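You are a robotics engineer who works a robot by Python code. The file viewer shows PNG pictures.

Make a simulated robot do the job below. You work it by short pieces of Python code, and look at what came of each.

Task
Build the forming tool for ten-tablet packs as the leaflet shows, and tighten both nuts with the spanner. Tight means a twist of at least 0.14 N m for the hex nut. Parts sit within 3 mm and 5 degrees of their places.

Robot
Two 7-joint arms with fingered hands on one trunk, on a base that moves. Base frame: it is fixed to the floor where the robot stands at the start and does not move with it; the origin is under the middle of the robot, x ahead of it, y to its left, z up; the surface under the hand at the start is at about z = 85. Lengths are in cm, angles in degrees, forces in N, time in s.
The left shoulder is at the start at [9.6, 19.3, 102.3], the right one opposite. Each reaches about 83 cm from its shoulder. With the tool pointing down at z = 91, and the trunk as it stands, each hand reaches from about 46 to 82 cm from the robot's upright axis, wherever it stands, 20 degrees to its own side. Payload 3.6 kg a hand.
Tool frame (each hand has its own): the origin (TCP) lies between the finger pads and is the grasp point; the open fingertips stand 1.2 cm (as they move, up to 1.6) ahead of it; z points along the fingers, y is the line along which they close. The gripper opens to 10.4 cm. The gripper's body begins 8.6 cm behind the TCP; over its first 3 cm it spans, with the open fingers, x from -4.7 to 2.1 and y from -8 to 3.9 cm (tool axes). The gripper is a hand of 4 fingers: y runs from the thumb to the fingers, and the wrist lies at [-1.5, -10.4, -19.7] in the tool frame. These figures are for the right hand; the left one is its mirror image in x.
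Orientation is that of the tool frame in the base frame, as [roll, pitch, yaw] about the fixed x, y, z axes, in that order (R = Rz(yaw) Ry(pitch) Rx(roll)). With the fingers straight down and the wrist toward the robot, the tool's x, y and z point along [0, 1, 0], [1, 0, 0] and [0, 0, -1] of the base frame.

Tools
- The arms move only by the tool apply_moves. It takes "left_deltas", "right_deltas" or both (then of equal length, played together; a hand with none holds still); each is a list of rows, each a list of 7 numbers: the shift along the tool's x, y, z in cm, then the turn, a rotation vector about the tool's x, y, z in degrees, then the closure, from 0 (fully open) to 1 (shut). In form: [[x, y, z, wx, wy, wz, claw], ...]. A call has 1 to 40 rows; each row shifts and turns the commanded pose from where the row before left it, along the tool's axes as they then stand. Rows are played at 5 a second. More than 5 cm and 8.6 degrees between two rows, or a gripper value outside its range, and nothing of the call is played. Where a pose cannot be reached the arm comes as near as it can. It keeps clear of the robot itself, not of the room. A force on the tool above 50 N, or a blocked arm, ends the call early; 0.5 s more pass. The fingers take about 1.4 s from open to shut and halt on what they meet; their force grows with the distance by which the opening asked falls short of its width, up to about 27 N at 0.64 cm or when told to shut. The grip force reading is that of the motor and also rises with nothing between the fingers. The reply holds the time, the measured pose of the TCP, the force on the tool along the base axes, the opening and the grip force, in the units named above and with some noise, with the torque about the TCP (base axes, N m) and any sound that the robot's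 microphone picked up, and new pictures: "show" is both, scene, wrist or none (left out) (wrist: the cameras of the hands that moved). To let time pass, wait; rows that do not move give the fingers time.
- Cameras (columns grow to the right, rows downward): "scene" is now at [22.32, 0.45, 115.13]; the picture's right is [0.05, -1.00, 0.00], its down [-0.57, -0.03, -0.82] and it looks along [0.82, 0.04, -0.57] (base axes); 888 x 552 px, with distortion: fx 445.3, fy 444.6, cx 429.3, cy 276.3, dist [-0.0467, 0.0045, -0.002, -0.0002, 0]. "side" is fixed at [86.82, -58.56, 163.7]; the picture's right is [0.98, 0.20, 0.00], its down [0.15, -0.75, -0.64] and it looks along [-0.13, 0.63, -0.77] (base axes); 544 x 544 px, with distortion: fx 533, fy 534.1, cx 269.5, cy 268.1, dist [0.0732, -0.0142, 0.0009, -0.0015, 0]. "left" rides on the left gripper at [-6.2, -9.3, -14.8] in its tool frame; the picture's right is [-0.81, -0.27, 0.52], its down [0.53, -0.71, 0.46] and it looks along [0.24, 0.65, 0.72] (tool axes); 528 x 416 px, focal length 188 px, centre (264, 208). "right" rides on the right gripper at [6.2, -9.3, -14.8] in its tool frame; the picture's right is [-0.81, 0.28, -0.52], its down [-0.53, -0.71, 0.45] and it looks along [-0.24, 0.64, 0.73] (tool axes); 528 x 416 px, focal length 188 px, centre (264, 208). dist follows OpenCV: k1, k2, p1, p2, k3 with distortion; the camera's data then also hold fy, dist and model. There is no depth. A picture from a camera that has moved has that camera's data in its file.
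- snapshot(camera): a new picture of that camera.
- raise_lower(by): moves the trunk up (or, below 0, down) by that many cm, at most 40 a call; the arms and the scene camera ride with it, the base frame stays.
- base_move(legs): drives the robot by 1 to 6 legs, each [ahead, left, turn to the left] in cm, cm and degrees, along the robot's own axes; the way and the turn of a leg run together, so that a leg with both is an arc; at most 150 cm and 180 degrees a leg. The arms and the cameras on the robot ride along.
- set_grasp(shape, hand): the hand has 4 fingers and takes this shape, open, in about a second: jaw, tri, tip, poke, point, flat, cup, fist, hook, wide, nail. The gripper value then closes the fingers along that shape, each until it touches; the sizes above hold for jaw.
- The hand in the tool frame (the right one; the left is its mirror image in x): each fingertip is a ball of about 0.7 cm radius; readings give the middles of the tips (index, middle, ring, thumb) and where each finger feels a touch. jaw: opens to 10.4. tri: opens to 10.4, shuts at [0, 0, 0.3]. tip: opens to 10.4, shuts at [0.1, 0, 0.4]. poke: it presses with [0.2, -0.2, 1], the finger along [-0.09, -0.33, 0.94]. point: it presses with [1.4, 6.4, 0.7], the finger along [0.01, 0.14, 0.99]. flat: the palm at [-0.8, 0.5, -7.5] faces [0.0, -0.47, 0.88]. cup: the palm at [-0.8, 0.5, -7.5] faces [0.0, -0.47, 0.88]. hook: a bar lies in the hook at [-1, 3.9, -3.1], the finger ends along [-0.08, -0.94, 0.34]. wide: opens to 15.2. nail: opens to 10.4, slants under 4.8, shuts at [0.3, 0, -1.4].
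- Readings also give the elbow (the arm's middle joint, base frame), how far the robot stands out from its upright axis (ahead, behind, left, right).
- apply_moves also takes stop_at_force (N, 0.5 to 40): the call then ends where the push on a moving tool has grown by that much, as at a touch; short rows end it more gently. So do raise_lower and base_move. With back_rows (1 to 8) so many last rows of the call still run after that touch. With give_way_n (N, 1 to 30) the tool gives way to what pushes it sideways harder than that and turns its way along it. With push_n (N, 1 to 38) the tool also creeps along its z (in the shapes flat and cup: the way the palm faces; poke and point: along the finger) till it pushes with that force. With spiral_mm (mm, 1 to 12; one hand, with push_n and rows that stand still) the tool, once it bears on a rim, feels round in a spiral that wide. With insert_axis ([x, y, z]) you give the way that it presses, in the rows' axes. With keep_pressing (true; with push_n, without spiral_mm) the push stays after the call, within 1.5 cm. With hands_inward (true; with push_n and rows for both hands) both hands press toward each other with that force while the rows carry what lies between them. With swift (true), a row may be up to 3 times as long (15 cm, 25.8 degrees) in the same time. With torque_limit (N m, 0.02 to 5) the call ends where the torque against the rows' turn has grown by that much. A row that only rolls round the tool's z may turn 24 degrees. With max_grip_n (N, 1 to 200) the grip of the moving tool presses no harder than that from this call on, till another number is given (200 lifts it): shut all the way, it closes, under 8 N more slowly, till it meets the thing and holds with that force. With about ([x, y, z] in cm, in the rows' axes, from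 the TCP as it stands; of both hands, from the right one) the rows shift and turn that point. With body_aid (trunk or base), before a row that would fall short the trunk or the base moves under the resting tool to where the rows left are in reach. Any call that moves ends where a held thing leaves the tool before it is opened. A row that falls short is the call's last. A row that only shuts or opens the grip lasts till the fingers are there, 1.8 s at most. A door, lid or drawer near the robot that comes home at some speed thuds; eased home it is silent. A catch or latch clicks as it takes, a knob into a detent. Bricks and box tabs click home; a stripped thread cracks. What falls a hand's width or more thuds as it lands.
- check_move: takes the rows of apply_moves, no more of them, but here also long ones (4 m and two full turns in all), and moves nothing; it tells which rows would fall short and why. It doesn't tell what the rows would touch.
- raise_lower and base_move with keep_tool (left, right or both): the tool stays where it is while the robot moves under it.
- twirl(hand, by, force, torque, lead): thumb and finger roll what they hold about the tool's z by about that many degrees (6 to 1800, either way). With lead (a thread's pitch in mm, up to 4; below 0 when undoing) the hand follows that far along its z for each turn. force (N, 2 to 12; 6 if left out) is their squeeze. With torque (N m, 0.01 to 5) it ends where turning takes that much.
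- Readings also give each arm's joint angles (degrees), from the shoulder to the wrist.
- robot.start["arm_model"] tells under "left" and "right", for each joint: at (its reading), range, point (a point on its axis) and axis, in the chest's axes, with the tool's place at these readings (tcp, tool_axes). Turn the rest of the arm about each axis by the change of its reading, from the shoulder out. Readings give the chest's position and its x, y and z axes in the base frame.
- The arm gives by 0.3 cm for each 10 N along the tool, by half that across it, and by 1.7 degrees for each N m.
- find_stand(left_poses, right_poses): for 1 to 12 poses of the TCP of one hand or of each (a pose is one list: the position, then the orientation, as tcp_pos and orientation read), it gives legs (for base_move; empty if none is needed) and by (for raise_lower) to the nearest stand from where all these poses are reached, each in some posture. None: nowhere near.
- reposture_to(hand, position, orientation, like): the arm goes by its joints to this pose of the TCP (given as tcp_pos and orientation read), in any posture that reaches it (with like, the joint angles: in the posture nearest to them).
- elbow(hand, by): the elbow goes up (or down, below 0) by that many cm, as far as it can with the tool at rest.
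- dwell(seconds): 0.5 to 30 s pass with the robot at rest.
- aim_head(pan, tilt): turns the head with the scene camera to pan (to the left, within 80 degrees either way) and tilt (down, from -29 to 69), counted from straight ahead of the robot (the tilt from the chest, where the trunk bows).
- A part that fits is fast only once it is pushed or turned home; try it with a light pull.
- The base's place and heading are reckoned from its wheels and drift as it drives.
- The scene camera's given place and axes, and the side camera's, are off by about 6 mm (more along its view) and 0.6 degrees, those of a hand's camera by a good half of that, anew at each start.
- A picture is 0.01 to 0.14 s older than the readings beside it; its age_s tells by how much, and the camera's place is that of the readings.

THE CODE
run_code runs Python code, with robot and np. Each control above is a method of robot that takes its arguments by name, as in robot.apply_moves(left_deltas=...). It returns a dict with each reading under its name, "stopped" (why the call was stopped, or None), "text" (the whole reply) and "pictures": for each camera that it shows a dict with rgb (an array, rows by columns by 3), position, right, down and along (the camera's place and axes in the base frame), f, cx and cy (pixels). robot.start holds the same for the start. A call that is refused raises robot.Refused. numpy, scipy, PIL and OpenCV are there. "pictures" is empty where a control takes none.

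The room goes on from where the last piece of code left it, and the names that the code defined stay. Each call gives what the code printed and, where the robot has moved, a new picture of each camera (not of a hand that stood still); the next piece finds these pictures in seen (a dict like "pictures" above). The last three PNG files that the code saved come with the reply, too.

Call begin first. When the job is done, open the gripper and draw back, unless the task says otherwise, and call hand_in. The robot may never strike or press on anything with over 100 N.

Request:
begin()

```text
The code runs in /workdir/runs/start0.
time: 0.0
left_tcp_pos: [54.72, 23.59, 111.24]
left_orientation: [180.0, 0.1, 90.0]
left_force: [0.1, -0.2, 0.5]
left_ft_torque: [-0.02, 0.03, 0.01]
left_opening: 10.37
left_grip_force: 0.1
left_shape: jaw
left_fingertips: [[-0.56, 5.79, 0.38], [1.16, 5.86, 0.44], [2.82, 5.96, 0.01], [-0.04, -5.93, 0.16]]
left_joint angles: [136.4, 43.5, -45.0, 93.8, 70.3, -115.2, 38.0]
left_elbow: [32.83, 39.14, 108.71]
right_tcp_pos: [51.95, -15.22, 114.22]
right_orientation: [179.9, 0.0, 90.0]
right_force: [0.1, -0.9, -0.9]
right_ft_torque: [-0.02, -0.01, 0.02]
right_opening: 10.39
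right_grip_force: 0.1
right_shape: jaw
right_fingertips: [[0.59, 5.77, 0.3], [-1.04, 5.86, 0.38], [-2.82, 5.87, 0.0], [-0.02, -5.88, 0.2]]
right_joint angles: [148.1, 36.2, -55.9, 94.7, -101.8, 115.1, -128.0]
right_elbow: [33.89, -35.75, 113.2]
trunk travel left (down, up): [-25.0, 28.6]
robot x, y, heading: [0.23, 0.35, 0.0]
stands out: [62.2, 29.2, 47.2, 43.5]
chest position: [7.98, 0.02, 103.54]
chest axes: [[0.8012, 0.0, -0.5984], [0.0, 1.0, 0.0], [0.5984, 0.0, 0.8012]]
head pan, tilt: [2.7, 34.5]
at 0 s; pictures: scene, right, left, side
```

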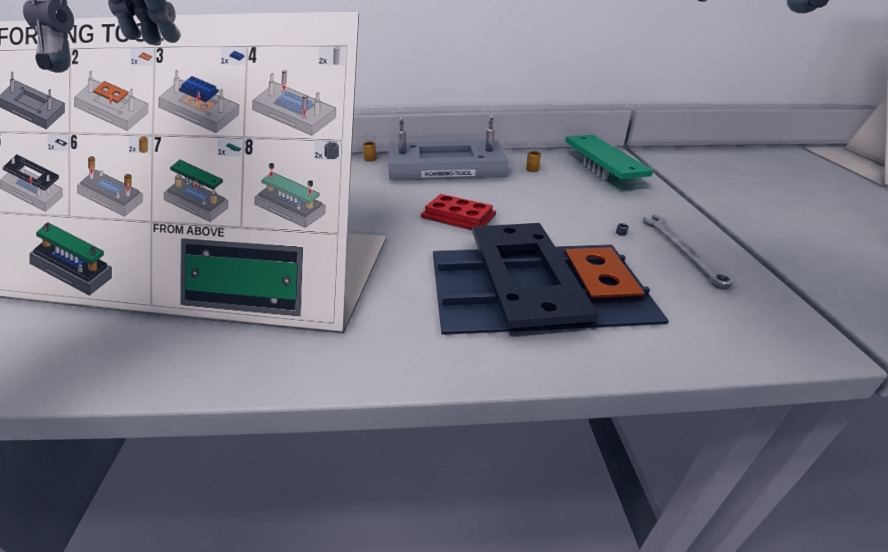

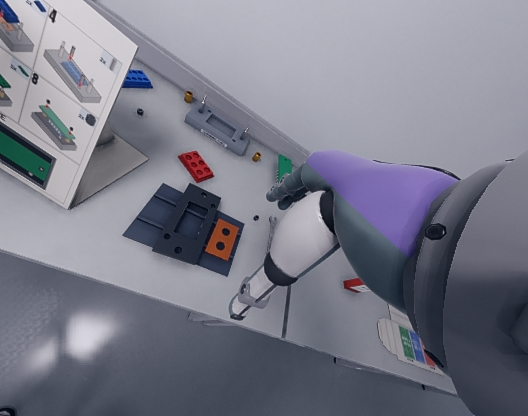

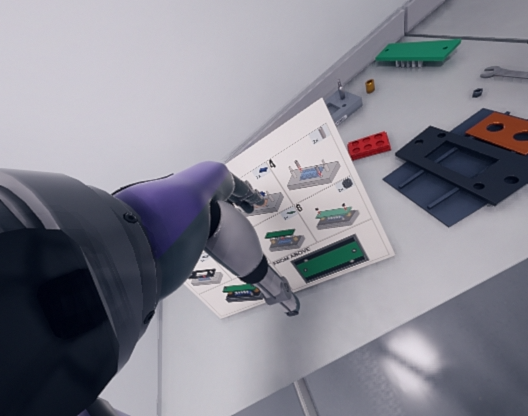

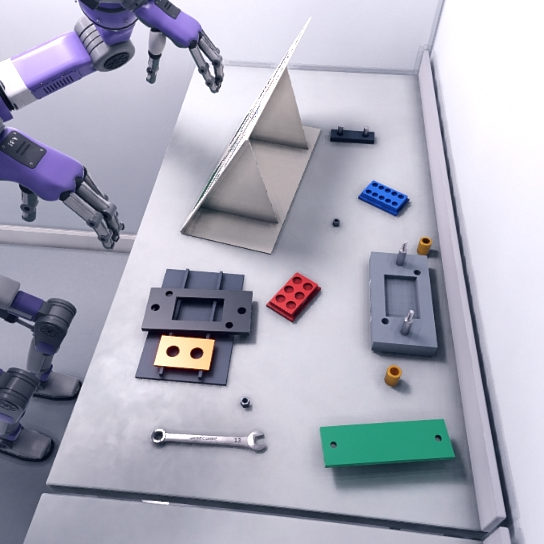

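```python
import numpy as np, cv2
from PIL import Image
print(robot.start.keys())
print({k:(v if k!='rgb' else v.shape) for k,v in robot.start['pictures']['scene'].items()})
print(robot.start['arm_model'])
def save(img,name,scale=1,box=None):
    im=Image.fromarray(img)
    if box: im=im.crop(box)
    if scale!=1: im=im.resize((int(im.width*scale),int(im.height*scale)),Image.LANCZOS)
    im.save(name)
r=robot.aim_head(pan=28,tilt=28)
print(r['text'])
p=r['pictures']['scene']
save(p['rgb'],'a.png',2)
```

```text
dict_keys(['stopped', 'text', 'time', 'left_tcp_pos', 'left_orientation', 'left_force', 'left_ft_torque', 'left_opening', 'left_grip_force', 'left_shape', 'left_fingertips', 'left_joint angles', 'left_elbow', 'right_tcp_pos', 'right_orientation', 'right_force', 'right_ft_torque', 'right_opening', 'right_grip_force', 'right_shape', 'right_fingertips', 'right_joint angles', 'right_elbow', 'trunk travel left (down, up)', 'robot x, y, heading', 'stands out', 'chest position', 'chest axes', 'head pan, tilt', 'pictures', 'arm_model'])
{'position': array([ 22.32,   0.45, 115.13]), 'right': array([ 0.048 , -0.9988,  0.    ]), 'down': array([-0.5652, -0.0271, -0.8245]), 'along': array([ 0.8236,  0.0395, -0.5658]), 'f': 445.3, 'cx': 429.3, 'cy': 276.3, 'fy': 444.6, 'dist': array([-0.0467,  0.0045, -0.002 , -0.0002,  0.    ]), 'model': 'radial', 'age_s': 0.092, 'rgb': (552, 888, 3)}
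{'left': {'at': [136.45, 43.55, -45.03, 93.78, 70.26, -115.17, 37.96], 'range': [[-66.0, 170.0], [-23.0, 147.0], [-147.0, 147.0], [2.0, 144.0], [-164.0, 164.0], [-115.0, 115.0], [-172.0, 172.0]], 'point': [[2.0, 12.46, 0.0], [2.0, 19.26, 0.0], [6.67, 25.71, 4.92], [17.07, 39.26, 18.84], [16.56, 36.03, 27.94], [12.47, 25.12, 43.68], [17.75, 25.12, 42.14]], 'axis': [[0.0, -1.0, 0.0], [-0.7247, 0.0, 0.689], [-0.4994, -0.689, -0.5253], [0.8483, -0.5122, -0.1346], [0.2089, 0.5571, -0.8037], [-0.1716, -0.7882, -0.591], [-0.9602, -0.0003, 0.2793]], 'slides': [False, False, False, False, False, False, False], 'tcp': [32.65, 23.63, 34.13], 'tool_axes': [[-0.0002, 1.0, 0.0004], [0.8009, -0.0001, 0.5987], [0.5987, 0.0005, -0.8009]]}, 'right': {'at': [148.05, 36.17, -55.85, 94.69, -101.8, 115.09, -127.97], 'range': [[-66.0, 170.0], [-23.0, 147.0], [-147.0, 147.0], [2.0, 144.0], [-164.0, 164.0], [-115.0, 115.0], [-172.0, 172.0]], 'point': [[2.0, -12.46, 0.0], [2.0, -19.26, 0.0], [6.0, -24.79, 6.41], [14.69, -35.73, 23.45], [13.56, -30.7, 31.62], [8.62, -16.72, 44.42], [13.91, -16.72, 42.88]], 'axis': [[0.0, -1.0, 0.0], [0.8485, 0.0, -0.5292], [0.4271, -0.5902, 0.685], [-0.8776, -0.4531, 0.1568], [-0.252, 0.7141, 0.6531], [-0.2198, 0.615, -0.7572], [0.9604, 0.0, -0.2788]], 'slides': [False, False, False, False, False, False, False], 'tcp': [28.81, -15.22, 34.88], 'tool_axes': [[-0.0001, 1.0, -0.0003], [0.8006, 0.0003, 0.5992], [0.5992, -0.0002, -0.8006]]}}
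time: 1.3
left_tcp_pos: [54.72, 23.59, 111.24]
left_orientation: [180.0, 0.1, 90.0]
left_force: [0.1, 0.1, 0.8]
left_ft_torque: [0.02, 0.02, -0.01]
left_opening: 10.37
left_grip_force: 0.1
left_shape: jaw
left_fingertips: [[-0.56, 5.79, 0.38], [1.16, 5.86, 0.44], [2.82, 5.96, 0.01], [-0.04, -5.93, 0.16]]
left_joint angles: [136.4, 43.6, -45.0, 93.8, 70.3, -115.2, 38.0]
left_elbow: [32.83, 39.14, 108.71]
right_tcp_pos: [51.95, -15.22, 114.22]
right_orientation: [179.9, 0.0, 90.0]
right_force: [-0.8, 0.3, 0.2]
right_ft_torque: [0.03, -0.03, -0.01]
right_opening: 10.39
right_grip_force: 0.1
right_shape: jaw
right_fingertips: [[0.59, 5.77, 0.3], [-1.04, 5.86, 0.38], [-2.82, 5.87, 0.0], [-0.02, -5.88, 0.2]]
right_joint angles: [148.1, 36.2, -55.9, 94.7, -101.8, 115.1, -128.0]
right_elbow: [33.89, -35.75, 113.2]
trunk travel left (down, up): [-25.0, 28.6]
robot x, y, heading: [0.23, 0.35, 0.0]
stands out: [62.2, 29.2, 47.2, 43.5]
chest position: [7.98, 0.02, 103.54]
chest axes: [[0.8012, 0.0, -0.5984], [0.0, 1.0, 0.0], [0.5984, 0.0, 0.8012]]
head pan, tilt: [27.9, 28.1]
at 1 s; pictures: scene, side, a.png
```

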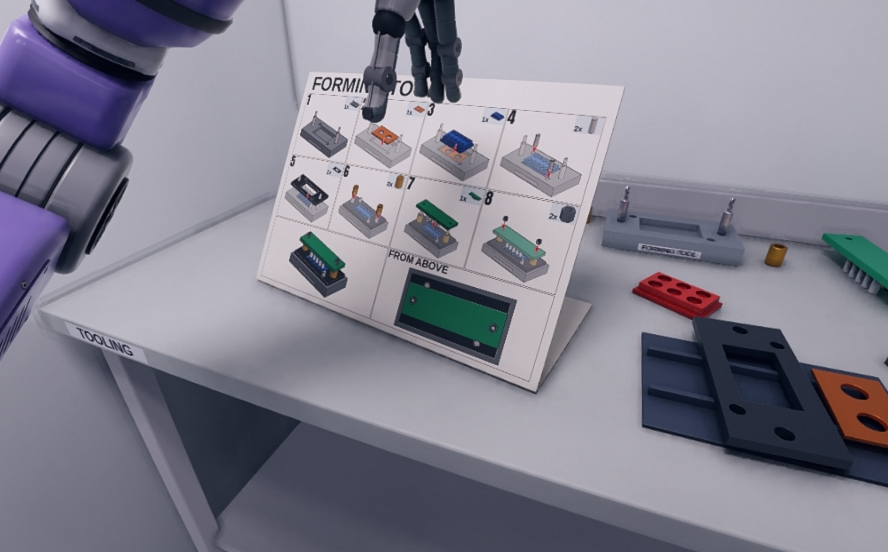

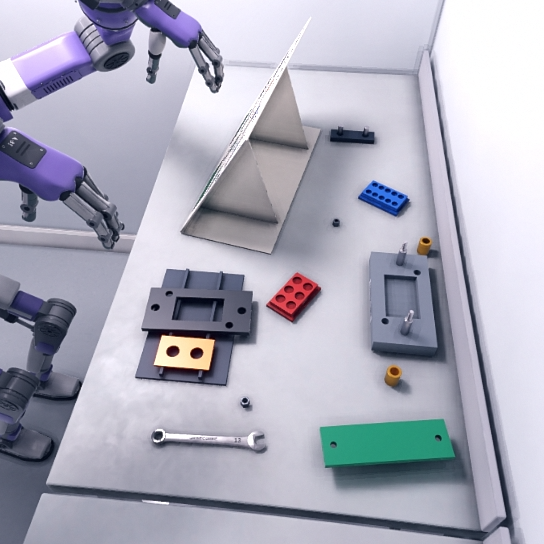

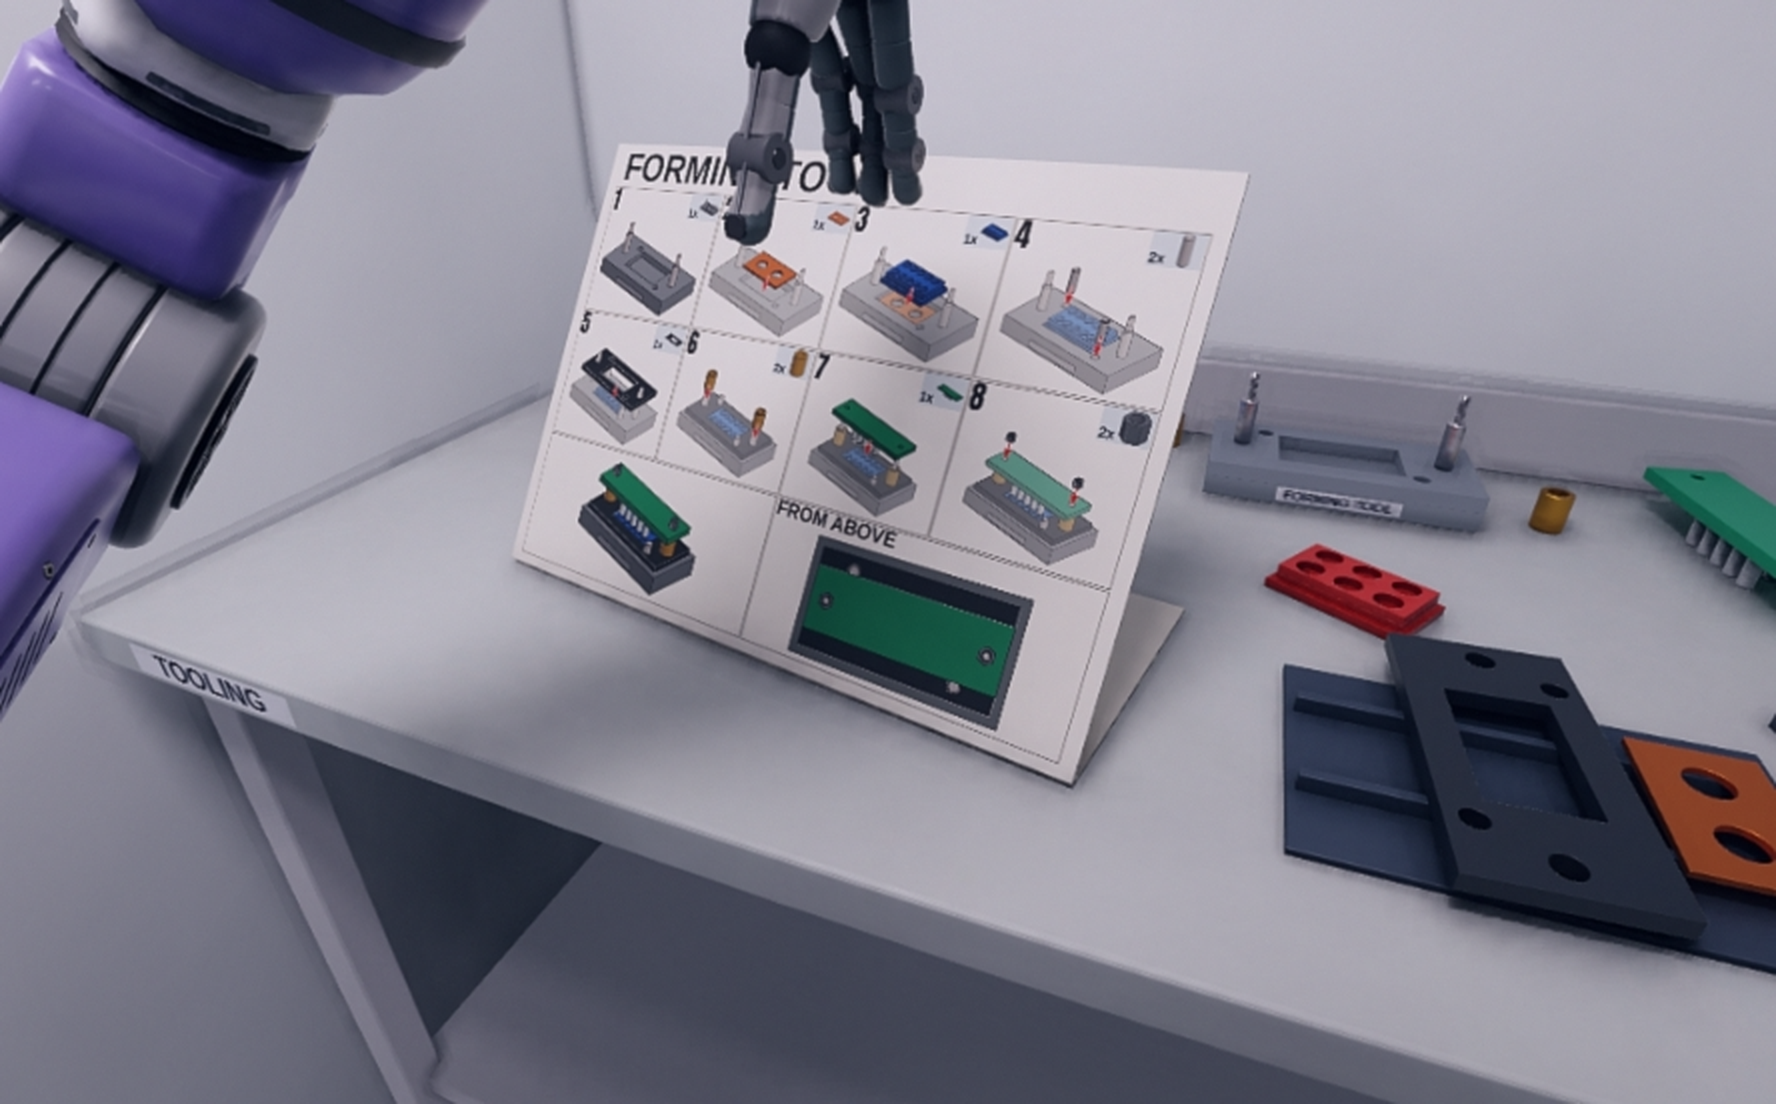

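```python
save(robot.start['pictures']['scene']['rgb'],'a.png',4,(0,30,370,340))
save(seen['side']['rgb'],'b.png',4,(300,100,480,400))
save(seen['side']['rgb'],'c.png',4,(120,250,470,490))
import time
```

```text
at 1 s; pictures: a.png, b.png, c.png
```

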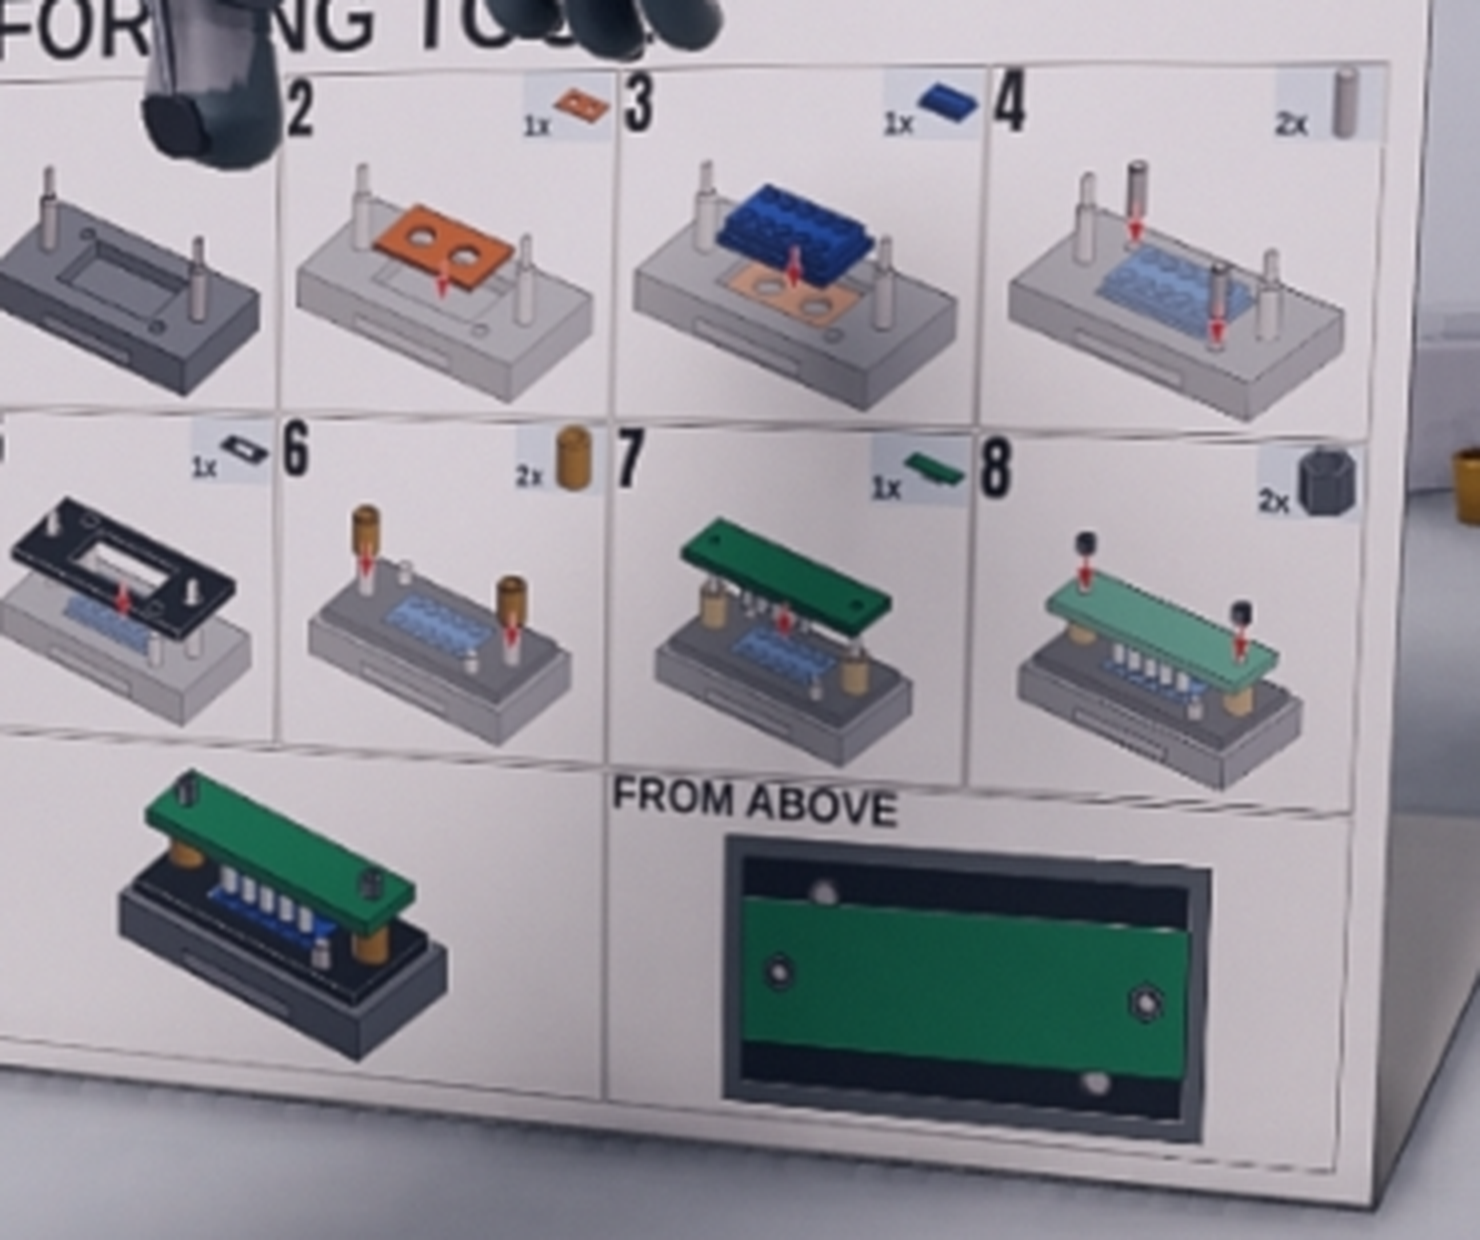

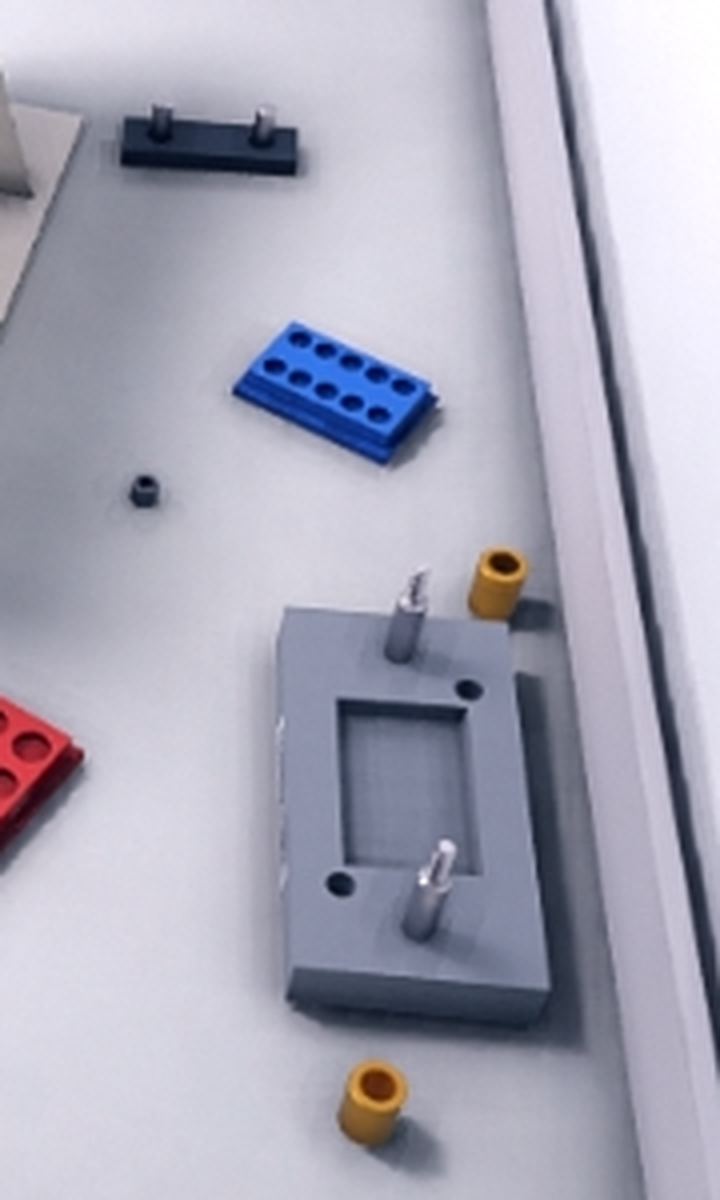

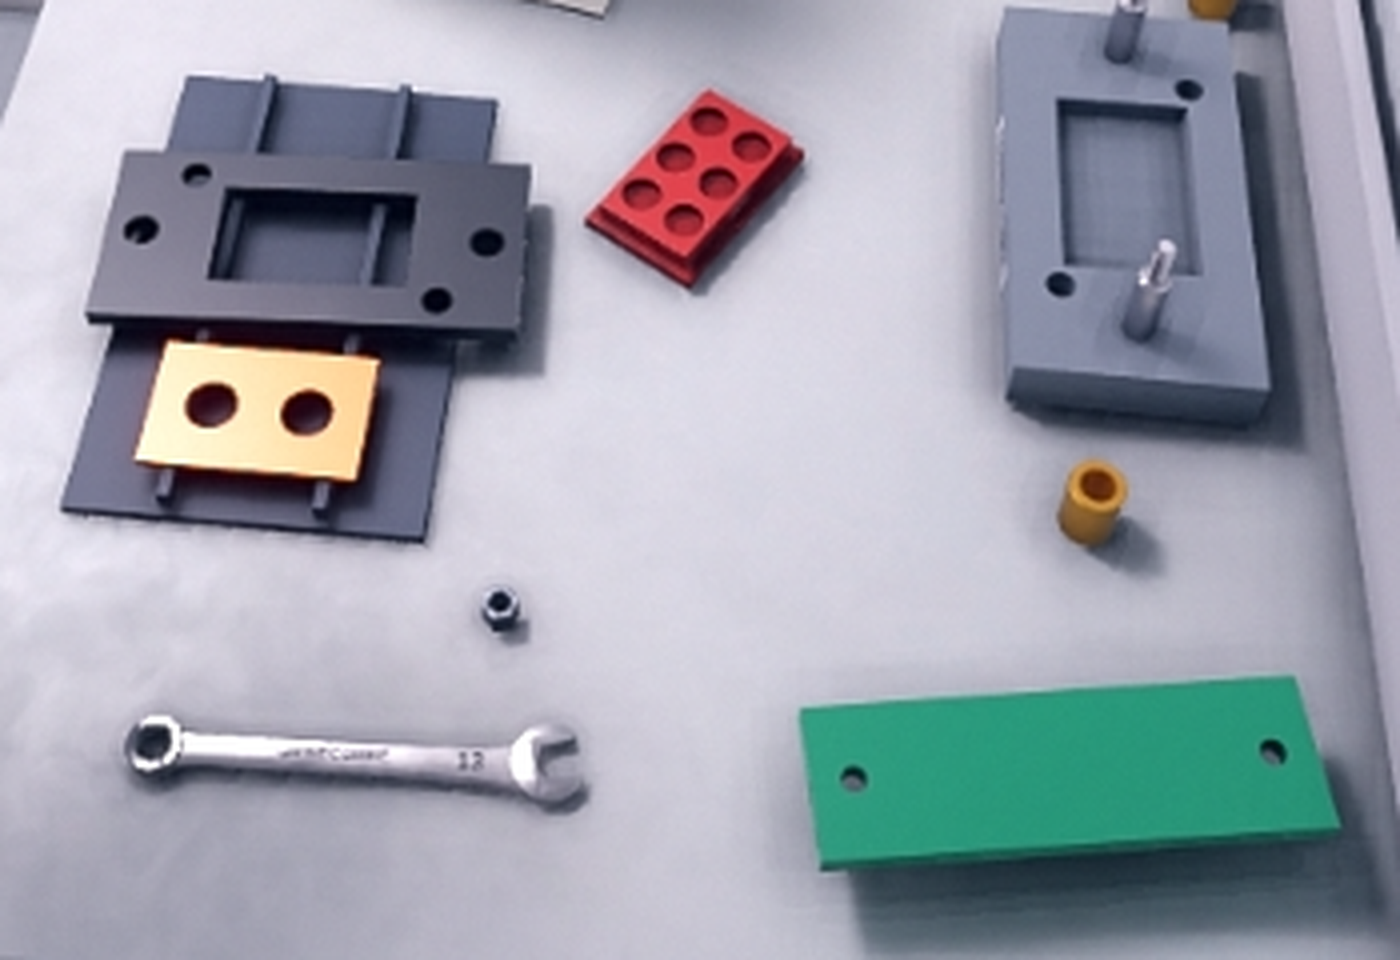

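```python
from scipy.spatial.transform import Rotation as Rot
def K(p):
    return np.array([[p['f'],0,p['cx']],[0,p.get('fy',p['f']),p['cy']],[0,0,1.]])
def Dist(p):
    d=p.get('dist',None)
    return np.zeros(5) if d is None else np.array(d,float)
def Rc(p): return np.array([p['right'],p['down'],p['along']],float)
def ray(p,uv):
    n=cv2.undistortPoints(np.array([[uv]],float),K(p),Dist(p))[0,0]
    d=Rc(p).T@np.array([n[0],n[1],1.]); return np.array(p['position'],float),d/np.linalg.norm(d)
def onz(p,uv,z):
    o,d=ray(p,uv); return o+d*(z-o[2])/d[2]
def proj(p,X):
    X=np.atleast_2d(np.array(X,float)); Xc=(X-np.array(p['position']))@Rc(p).T
    uv,_=cv2.projectPoints(Xc,np.zeros(3),np.zeros(3),K(p),Dist(p)); return uv[:,0,:].squeeze()
def tri(*obs):
    A=np.zeros((3,3));b=np.zeros(3)
    for p,uv in obs:
        o,d=ray(p,uv);M=np.eye(3)-np.outer(d,d);A+=M;b+=M@o
    X=np.linalg.solve(A,b)
    res=[np.linalg.norm(np.cross(X-ray(p,uv)[0],ray(p,uv)[1])) for p,uv in obs]
    return X,np.round(res,2)
np.set_printoptions(precision=2,suppress=True,linewidth=150)
S0=robot.start['pictures']
print({k:(v if k!='rgb' else v.shape) for k,v in S0['side'].items()})
print({k:(v if k!='rgb' else v.shape) for k,v in S0['right'].items()})
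sc=S0['scene'];sd=S0['side']
print('postL top',tri((sc,(401.5,118)),(sd,(405.3,242.7))))
print('postR top',tri((sc,(492,116)),(sd,(411.5,311))))
print('nut',tri((sc,(622,226)),(sd,(245,400.5))))
print('sleeveR top',tri((sc,(535,153)),(sd,(394.3,371))))
print('sleeveL top',tri((sc,(369.7,144)),(sd,(426,240.5))))
print('ring',tri((sc,(722,280)),(sd,(158.5,436))))
print('rack corner',tri((sc,(667,322)),(sd,(135.5,377))))
print('rack corner',tri((sc,(442,333)),(sd,(166.5,269))))
print('green hole',tri((sc,(633,167)),(sd,(333.3,444.5))))
print('green hole',tri((sc,(583,139)),(sd,(438,437.8))))
for n,uv,z in [('blue',(384.5,195),86),('nut2',(336,221),86),('pin1',(340.5,127),88),('pin2',(366.5,127),88),('leaf corner',(270,253),85),('leaf corner',(321,129),85),('leaf corner',(181,233),85),('red',(294,294),86)]:
    print(n,onz(sd,uv,z))
```

```text
{'position': array([ 86.82, -58.56, 163.7 ]), 'right': array([0.98, 0.2 , 0.  ]), 'down': array([ 0.15, -0.75, -0.64]), 'along': array([-0.13,  0.63, -0.77]), 'f': 533.0, 'cx': 269.5, 'cy': 268.1, 'fy': 534.1, 'dist': array([ 0.07, -0.01,  0.  , -0.  ,  0.  ]), 'model': 'radial', 'age_s': 0.096, 'rgb': (544, 544, 3)}
{'position': array([ 42.78,  -8.87, 129.01]), 'right': array([ 0.28, -0.81,  0.52]), 'down': array([-0.71, -0.53, -0.46]), 'along': array([ 0.65, -0.24, -0.72]), 'f': 187.7, 'cx': 264.0, 'cy': 208.0, 'age_s': 0.071, 'rgb': (416, 528, 3)}
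postL top (array([97.46,  8.43, 94.96]), array([0.34, 0.34]))
postR top (array([98.92, -6.51, 95.25]), array([0.18, 0.18]))
nut (array([ 75.74, -22.78,  87.33]), array([0.1, 0.1]))
sleeveR top (array([ 97.67, -14.22,  89.5 ]), array([0.17, 0.17]))
sleeveL top (array([102.08,  15.07,  89.17]), array([0.12, 0.12]))
ring (array([ 64.36, -30.63,  86.83]), array([0.09, 0.09]))
rack corner (array([ 57.36, -21.87,  86.24]), array([0.04, 0.04]))
rack corner (array([54.88,  0.76, 86.08]), array([0.02, 0.02]))
green hole (array([ 89.76, -28.1 ,  90.38]), array([0.09, 0.09]))
green hole (array([104.08, -23.87,  90.13]), array([0.2, 0.2]))
blue [93.85 29.68 86.  ]
nut2 [84.69 19.9  86.  ]
pin1 [81.95 48.94 88.  ]
pin2 [87.94 50.12 88.  ]
leaf corner [73.02  9.53 85.  ]
leaf corner [77.2  51.47 85.  ]
leaf corner [54.26 11.2  85.  ]
red [79.47 -0.21 86.  ]
at 1 s; pictures: none, as the robot has not moved
```

```python
save(sd['rgb'],'a.png',4,(160,0,400,270))
sc2=seen['scene']
print('top right',tri((sc,(359,12)),(sc2,(624.5,86)),(sd,(249,139))))
print('top left',tri((sc2,(309.5,72)),(sd,(311,17))))
print('bot right',tri((sc,(343.5,331)),(sc2,(537,392)),(sd,(181,234))))
print('foot right',tri((sc,(386,235)),(sc2,(592,303)),(sd,(270,253))))
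print('table corner',tri((sc,(887,377)),(sd,(47,484))))
print('table corner left',onz(sc2,(38,305),86))
print('table edge',onz(sc,(0,418),86),onz(sc,(440,403),86))
r=robot.aim_head(pan=65,tilt=35); save(r['pictures']['scene']['rgb'],'b.png')
r=robot.aim_head(pan=-55,tilt=45); save(r['pictures']['scene']['rgb'],'c.png')
r=robot.aim_head(pan=0,tilt=68)
```

```text
top right (array([ 69.74,   9.18, 112.27]), array([0.13, 0.3 , 0.39]))
top left (array([ 73.13,  50.52, 112.18]), array([0.28, 0.28]))
bot right (array([54.81, 10.36, 86.06]), array([0.1 , 0.27, 0.29]))
foot right (array([73.34,  8.55, 86.56]), array([0.07, 0.3 , 0.29]))
table corner (array([ 50.93, -39.71,  85.69]), array([0.3, 0.3]))
table corner left [39.91 72.83 86.  ]
table edge [42.49 36.42 86.  ] [46.39  0.73 86.  ]
at 7 s; pictures: scene, side, a.png, b.png, c.png
```

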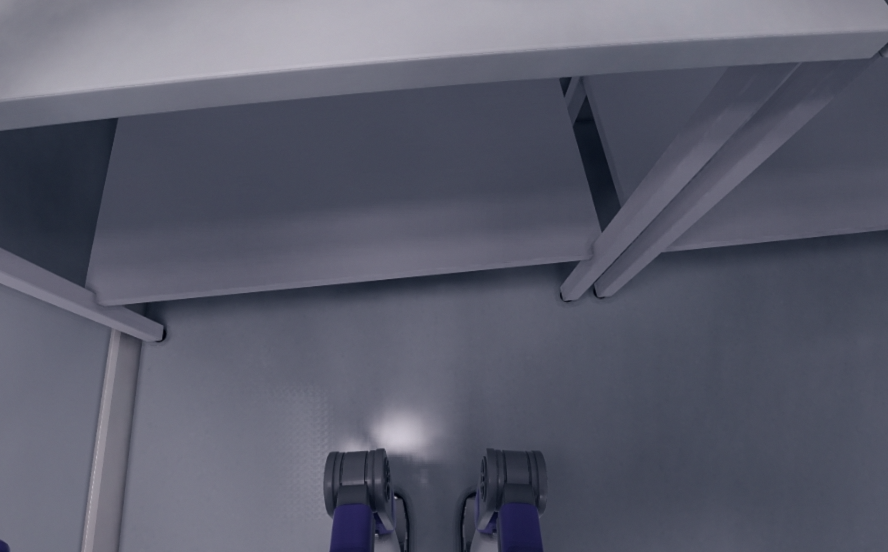

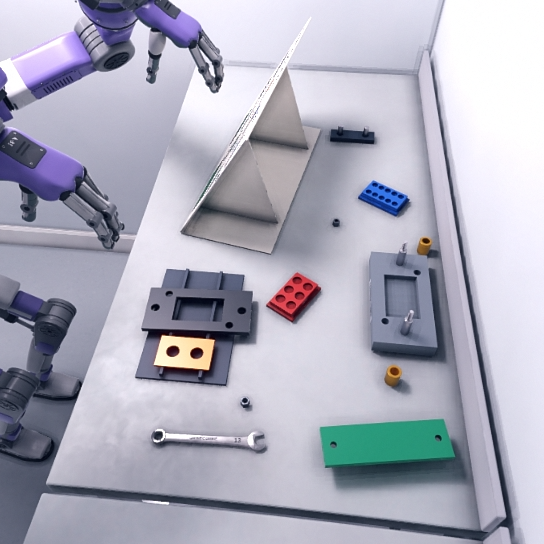

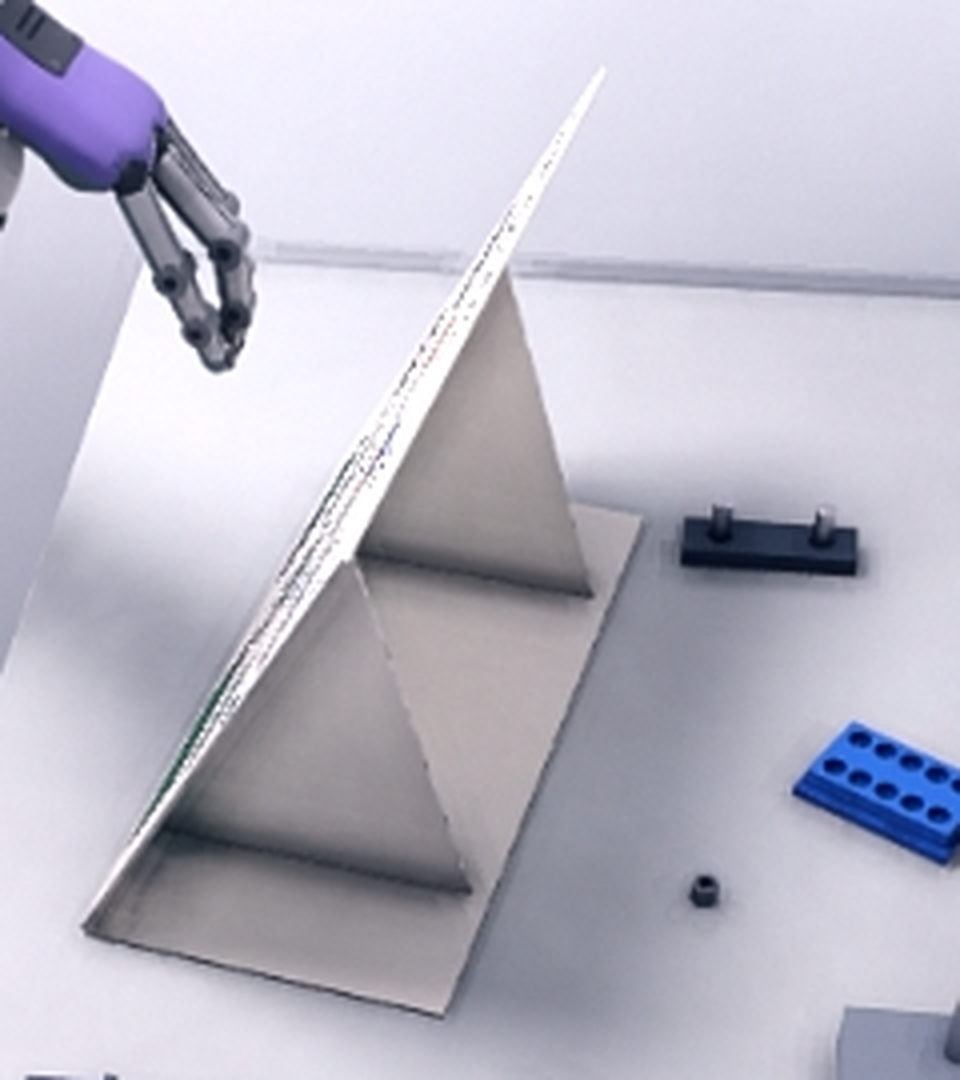

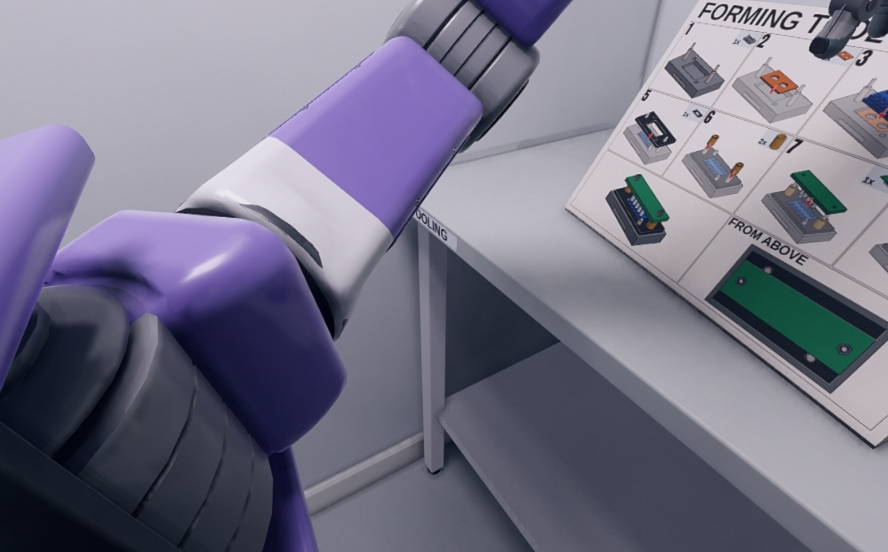

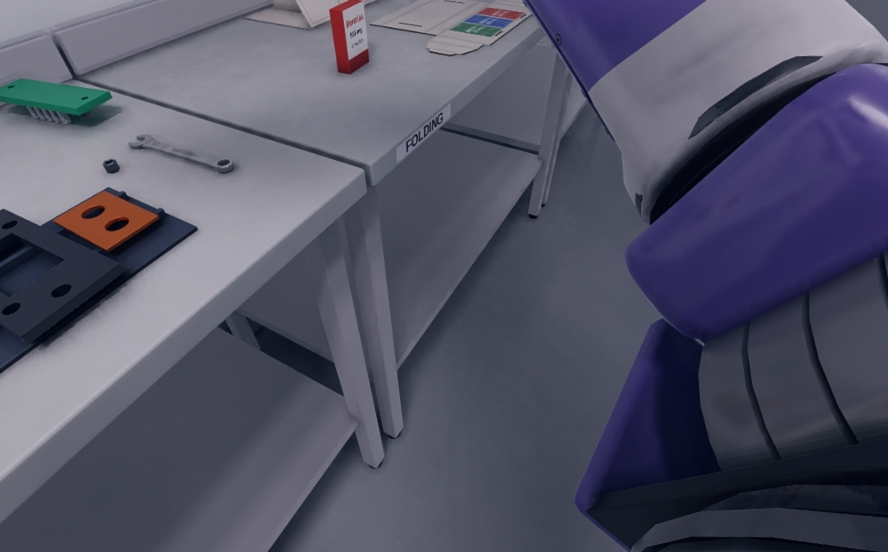

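```python
ST={'r':robot.start}
def st(r,hands=('right',),full=False):
    ST['r']=r
    if r.get('stopped'): print('STOPPED:',r['stopped'])
    if full: print(r['text']); return r
    for h in hands:
        print(h,'t',r['time'],'pos',r[h+'_tcp_pos'],'ori',r[h+'_orientation'],'F',r[h+'_force'],'T',r[h+'_ft_torque'],'open',r[h+'_opening'],'grip',r[h+'_grip_force'])
    return r
for b in (10,10,8):
    r=robot.raise_lower(by=b)
    print(r['chest position'],r['chest axes'],r['stands out'],r['trunk travel left (down, up)'],r['left_tcp_pos'],r['right_tcp_pos'],r['stopped'])
r=robot.aim_head(pan=5,tilt=35);st(r,full=True)
```

```text
[6.23, 0.03, 112.61] [[0.8507, 0.0, -0.5256], [0.0, 1.0, 0.0], [0.5256, 0.0, 0.8507]] [62.2, 27.4, 45.9, 43.1] [-35.0, 18.6] [54.67, 23.55, 121.3] [51.92, -15.4, 124.01] None
[3.91, -0.02, 122.81] [[0.9192, 0.0, -0.3938], [0.0, 1.0, 0.0], [0.3938, 0.0, 0.9192]] [62.3, 26.0, 44.3, 42.6] [-45.0, 8.6] [54.73, 23.59, 131.03] [52.01, -15.26, 133.97] None
[-0.9, 0.12, 131.07] [[0.9889, 0.0, -0.1484], [0.0, 1.0, 0.0], [0.1484, 0.0, 0.9889]] [62.4, 26.0, 40.1, 40.7] [-53.0, 0.6] [54.89, 23.43, 138.8] [52.2, -15.31, 141.75] None
time: 13.2
left_tcp_pos: [54.54, 23.65, 139.29]
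left_orientation: [-180.0, 0.1, 89.9]
left_force: [0.2, -0.3, 0.4]
left_ft_torque: [0.04, 0.02, -0.02]
left_opening: 10.37
left_grip_force: 0.1
left_shape: jaw
left_fingertips: [[-0.56, 5.79, 0.38], [1.16, 5.86, 0.44], [2.82, 5.96, 0.01], [-0.04, -5.93, 0.16]]
left_joint angles: [103.2, 28.3, -33.8, 72.1, 47.9, -112.9, 20.4]
left_elbow: [28.71, 32.89, 135.75]
right_tcp_pos: [51.89, -15.24, 142.04]
right_orientation: [179.9, 0.1, 90.1]
right_force: [0.4, -0.1, 0.7]
right_ft_torque: [0.0, 0.0, 0.0]
right_opening: 10.36
right_grip_force: 0.0
right_shape: jaw
right_fingertips: [[0.59, 5.77, 0.3], [-1.04, 5.86, 0.38], [-2.82, 5.87, 0.0], [-0.02, -5.88, 0.2]]
right_joint angles: [124.6, 31.4, -70.7, 75.1, -102.8, 100.4, -139.2]
right_elbow: [25.63, -33.21, 143.99]
trunk travel left (down, up): [-53.0, 0.6]
robot x, y, heading: [0.23, 0.35, 0.0]
stands out: [62.2, 26.0, 40.1, 40.7]
chest position: [-1.17, -0.03, 131.08]
chest axes: [[0.9892, 0.0, -0.1463], [0.0, 1.0, 0.0], [0.1463, 0.0, 0.9892]]
head pan, tilt: [5.1, 34.9]
at 13 s; pictures: scene, right, left, side
```

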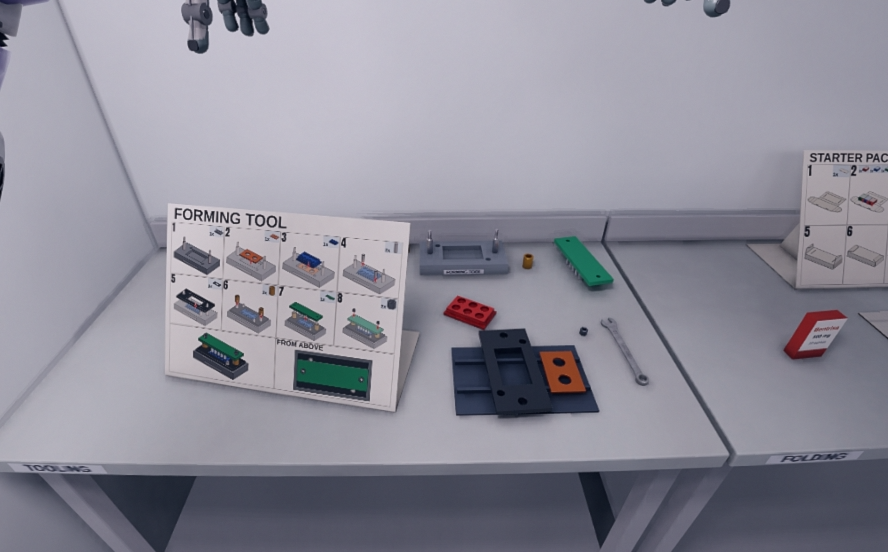

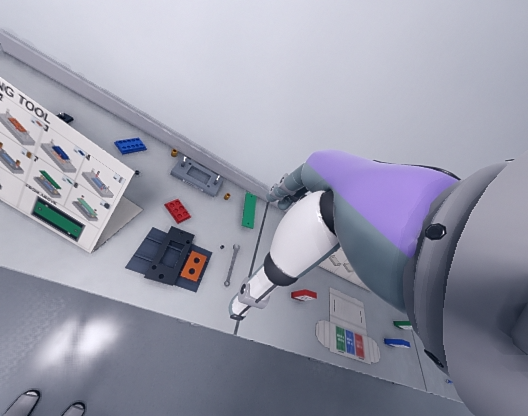

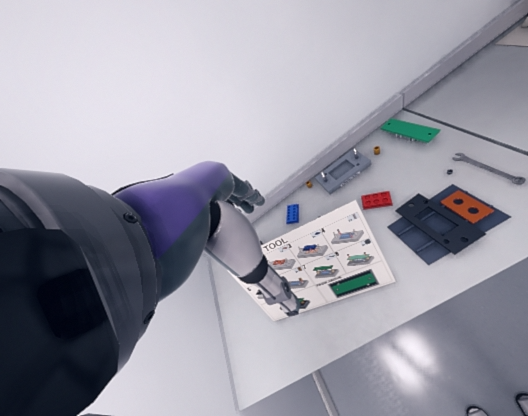

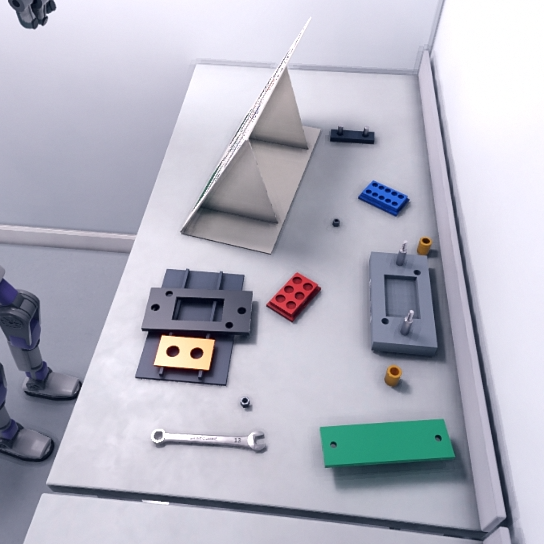

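```python
AM=robot.start['arm_model']
def fk(hand,q,r=None,pts=False):
    r=r or ST['r']
    m=AM[hand]; at=np.array(m['at']); P=np.array(m['point']);A=np.array(m['axis'])
    R=np.eye(3);t=np.zeros(3);out=[]
    for i in range(7):
        out.append(R@P[i]+t)
        Ri=Rot.from_rotvec(A[i]/np.linalg.norm(A[i])*np.radians(q[i]-at[i])).as_matrix()
        t=t+R@(P[i]-Ri@P[i]); R=R@Ri
    tcp=R@np.array(m['tcp'])+t; TA=R@np.array(m['tool_axes']).T
    C=np.array(r['chest axes']).T; c=np.array(r['chest position'])
    if pts: return C@tcp+c, C@TA, [C@o+c for o in out]
    return C@tcp+c, C@TA
r=ST['r']
for h in ('left','right'):
    p,R,pts=fk(h,r[h+'_joint angles'],pts=True);print(p,Rot.from_matrix(R).as_euler('xyz',degrees=True),np.array(pts),r[h+'_elbow'])
print('toe',onz(seen['side'],(81,387),2),onz(seen['side'],(52,449),2))
print('knee0 bearing',ray(sd,(72,318)))
def fs(hand,poses):
    kw={hand+'_poses':poses}
    r=robot.find_stand(**kw); print(r.get('text') if isinstance(r,dict) else r); return r
fs('right',[[98,1,90,180,0,95.6]])
fs('right',[[98,1,90,180,0,95.6],[98,9,100,180,0,95.6],[98,-7,100,180,0,95.6]])
fs('right',[[98,1,90,180,0,95.6],[68,-17,88,180,0,5]])
fs('left',[[82,49,88,180,0,5]])
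fs('right',[[82,49,88,180,0,180]])
```

```text
[ 54.54  23.53 139.23] [179.96   0.15  89.82] [[  0.81  12.43 130.79]
 [  0.81  19.23 130.79]
 [  9.02  23.67 131.48]
 [ 28.75  32.59 135.56]
 [ 35.19  31.39 142.67]
 [ 44.08  25.12 158.95]
 [ 47.39  25.09 154.56]] [28.71, 32.89, 135.75]
[ 51.93 -15.23 142.11] [179.75   0.11  90.08] [[  0.81 -12.49 130.79]
 [  0.81 -19.29 130.79]
 [  7.98 -24.17 134.31]
 [ 25.57 -33.2  144.04]
 [ 31.95 -29.33 150.18]
 [ 41.4  -16.71 161.8 ]
 [ 44.73 -16.71 157.41]] [25.63, -33.21, 143.99]
toe [ 9.23 11.28  2.  ] [ 9.55 -9.43  2.  ]
knee0 bearing (array([ 86.82, -58.56, 163.7 ]), array([-0.44,  0.45, -0.77]))
legs: [[37.5, 7.5, 0.0]]
by: -10.0
legs: [[37.5, 7.5, 0.0]]
by: -10.0
legs: [[37.5, 7.5, 0.0]]
by: -10.0
legs: [[37.5, 15.0, 0.0]]
by: -10.0
legs: [[37.5, 37.5, 0.0]]
by: -10.0
at 13 s; pictures: scene, side
```

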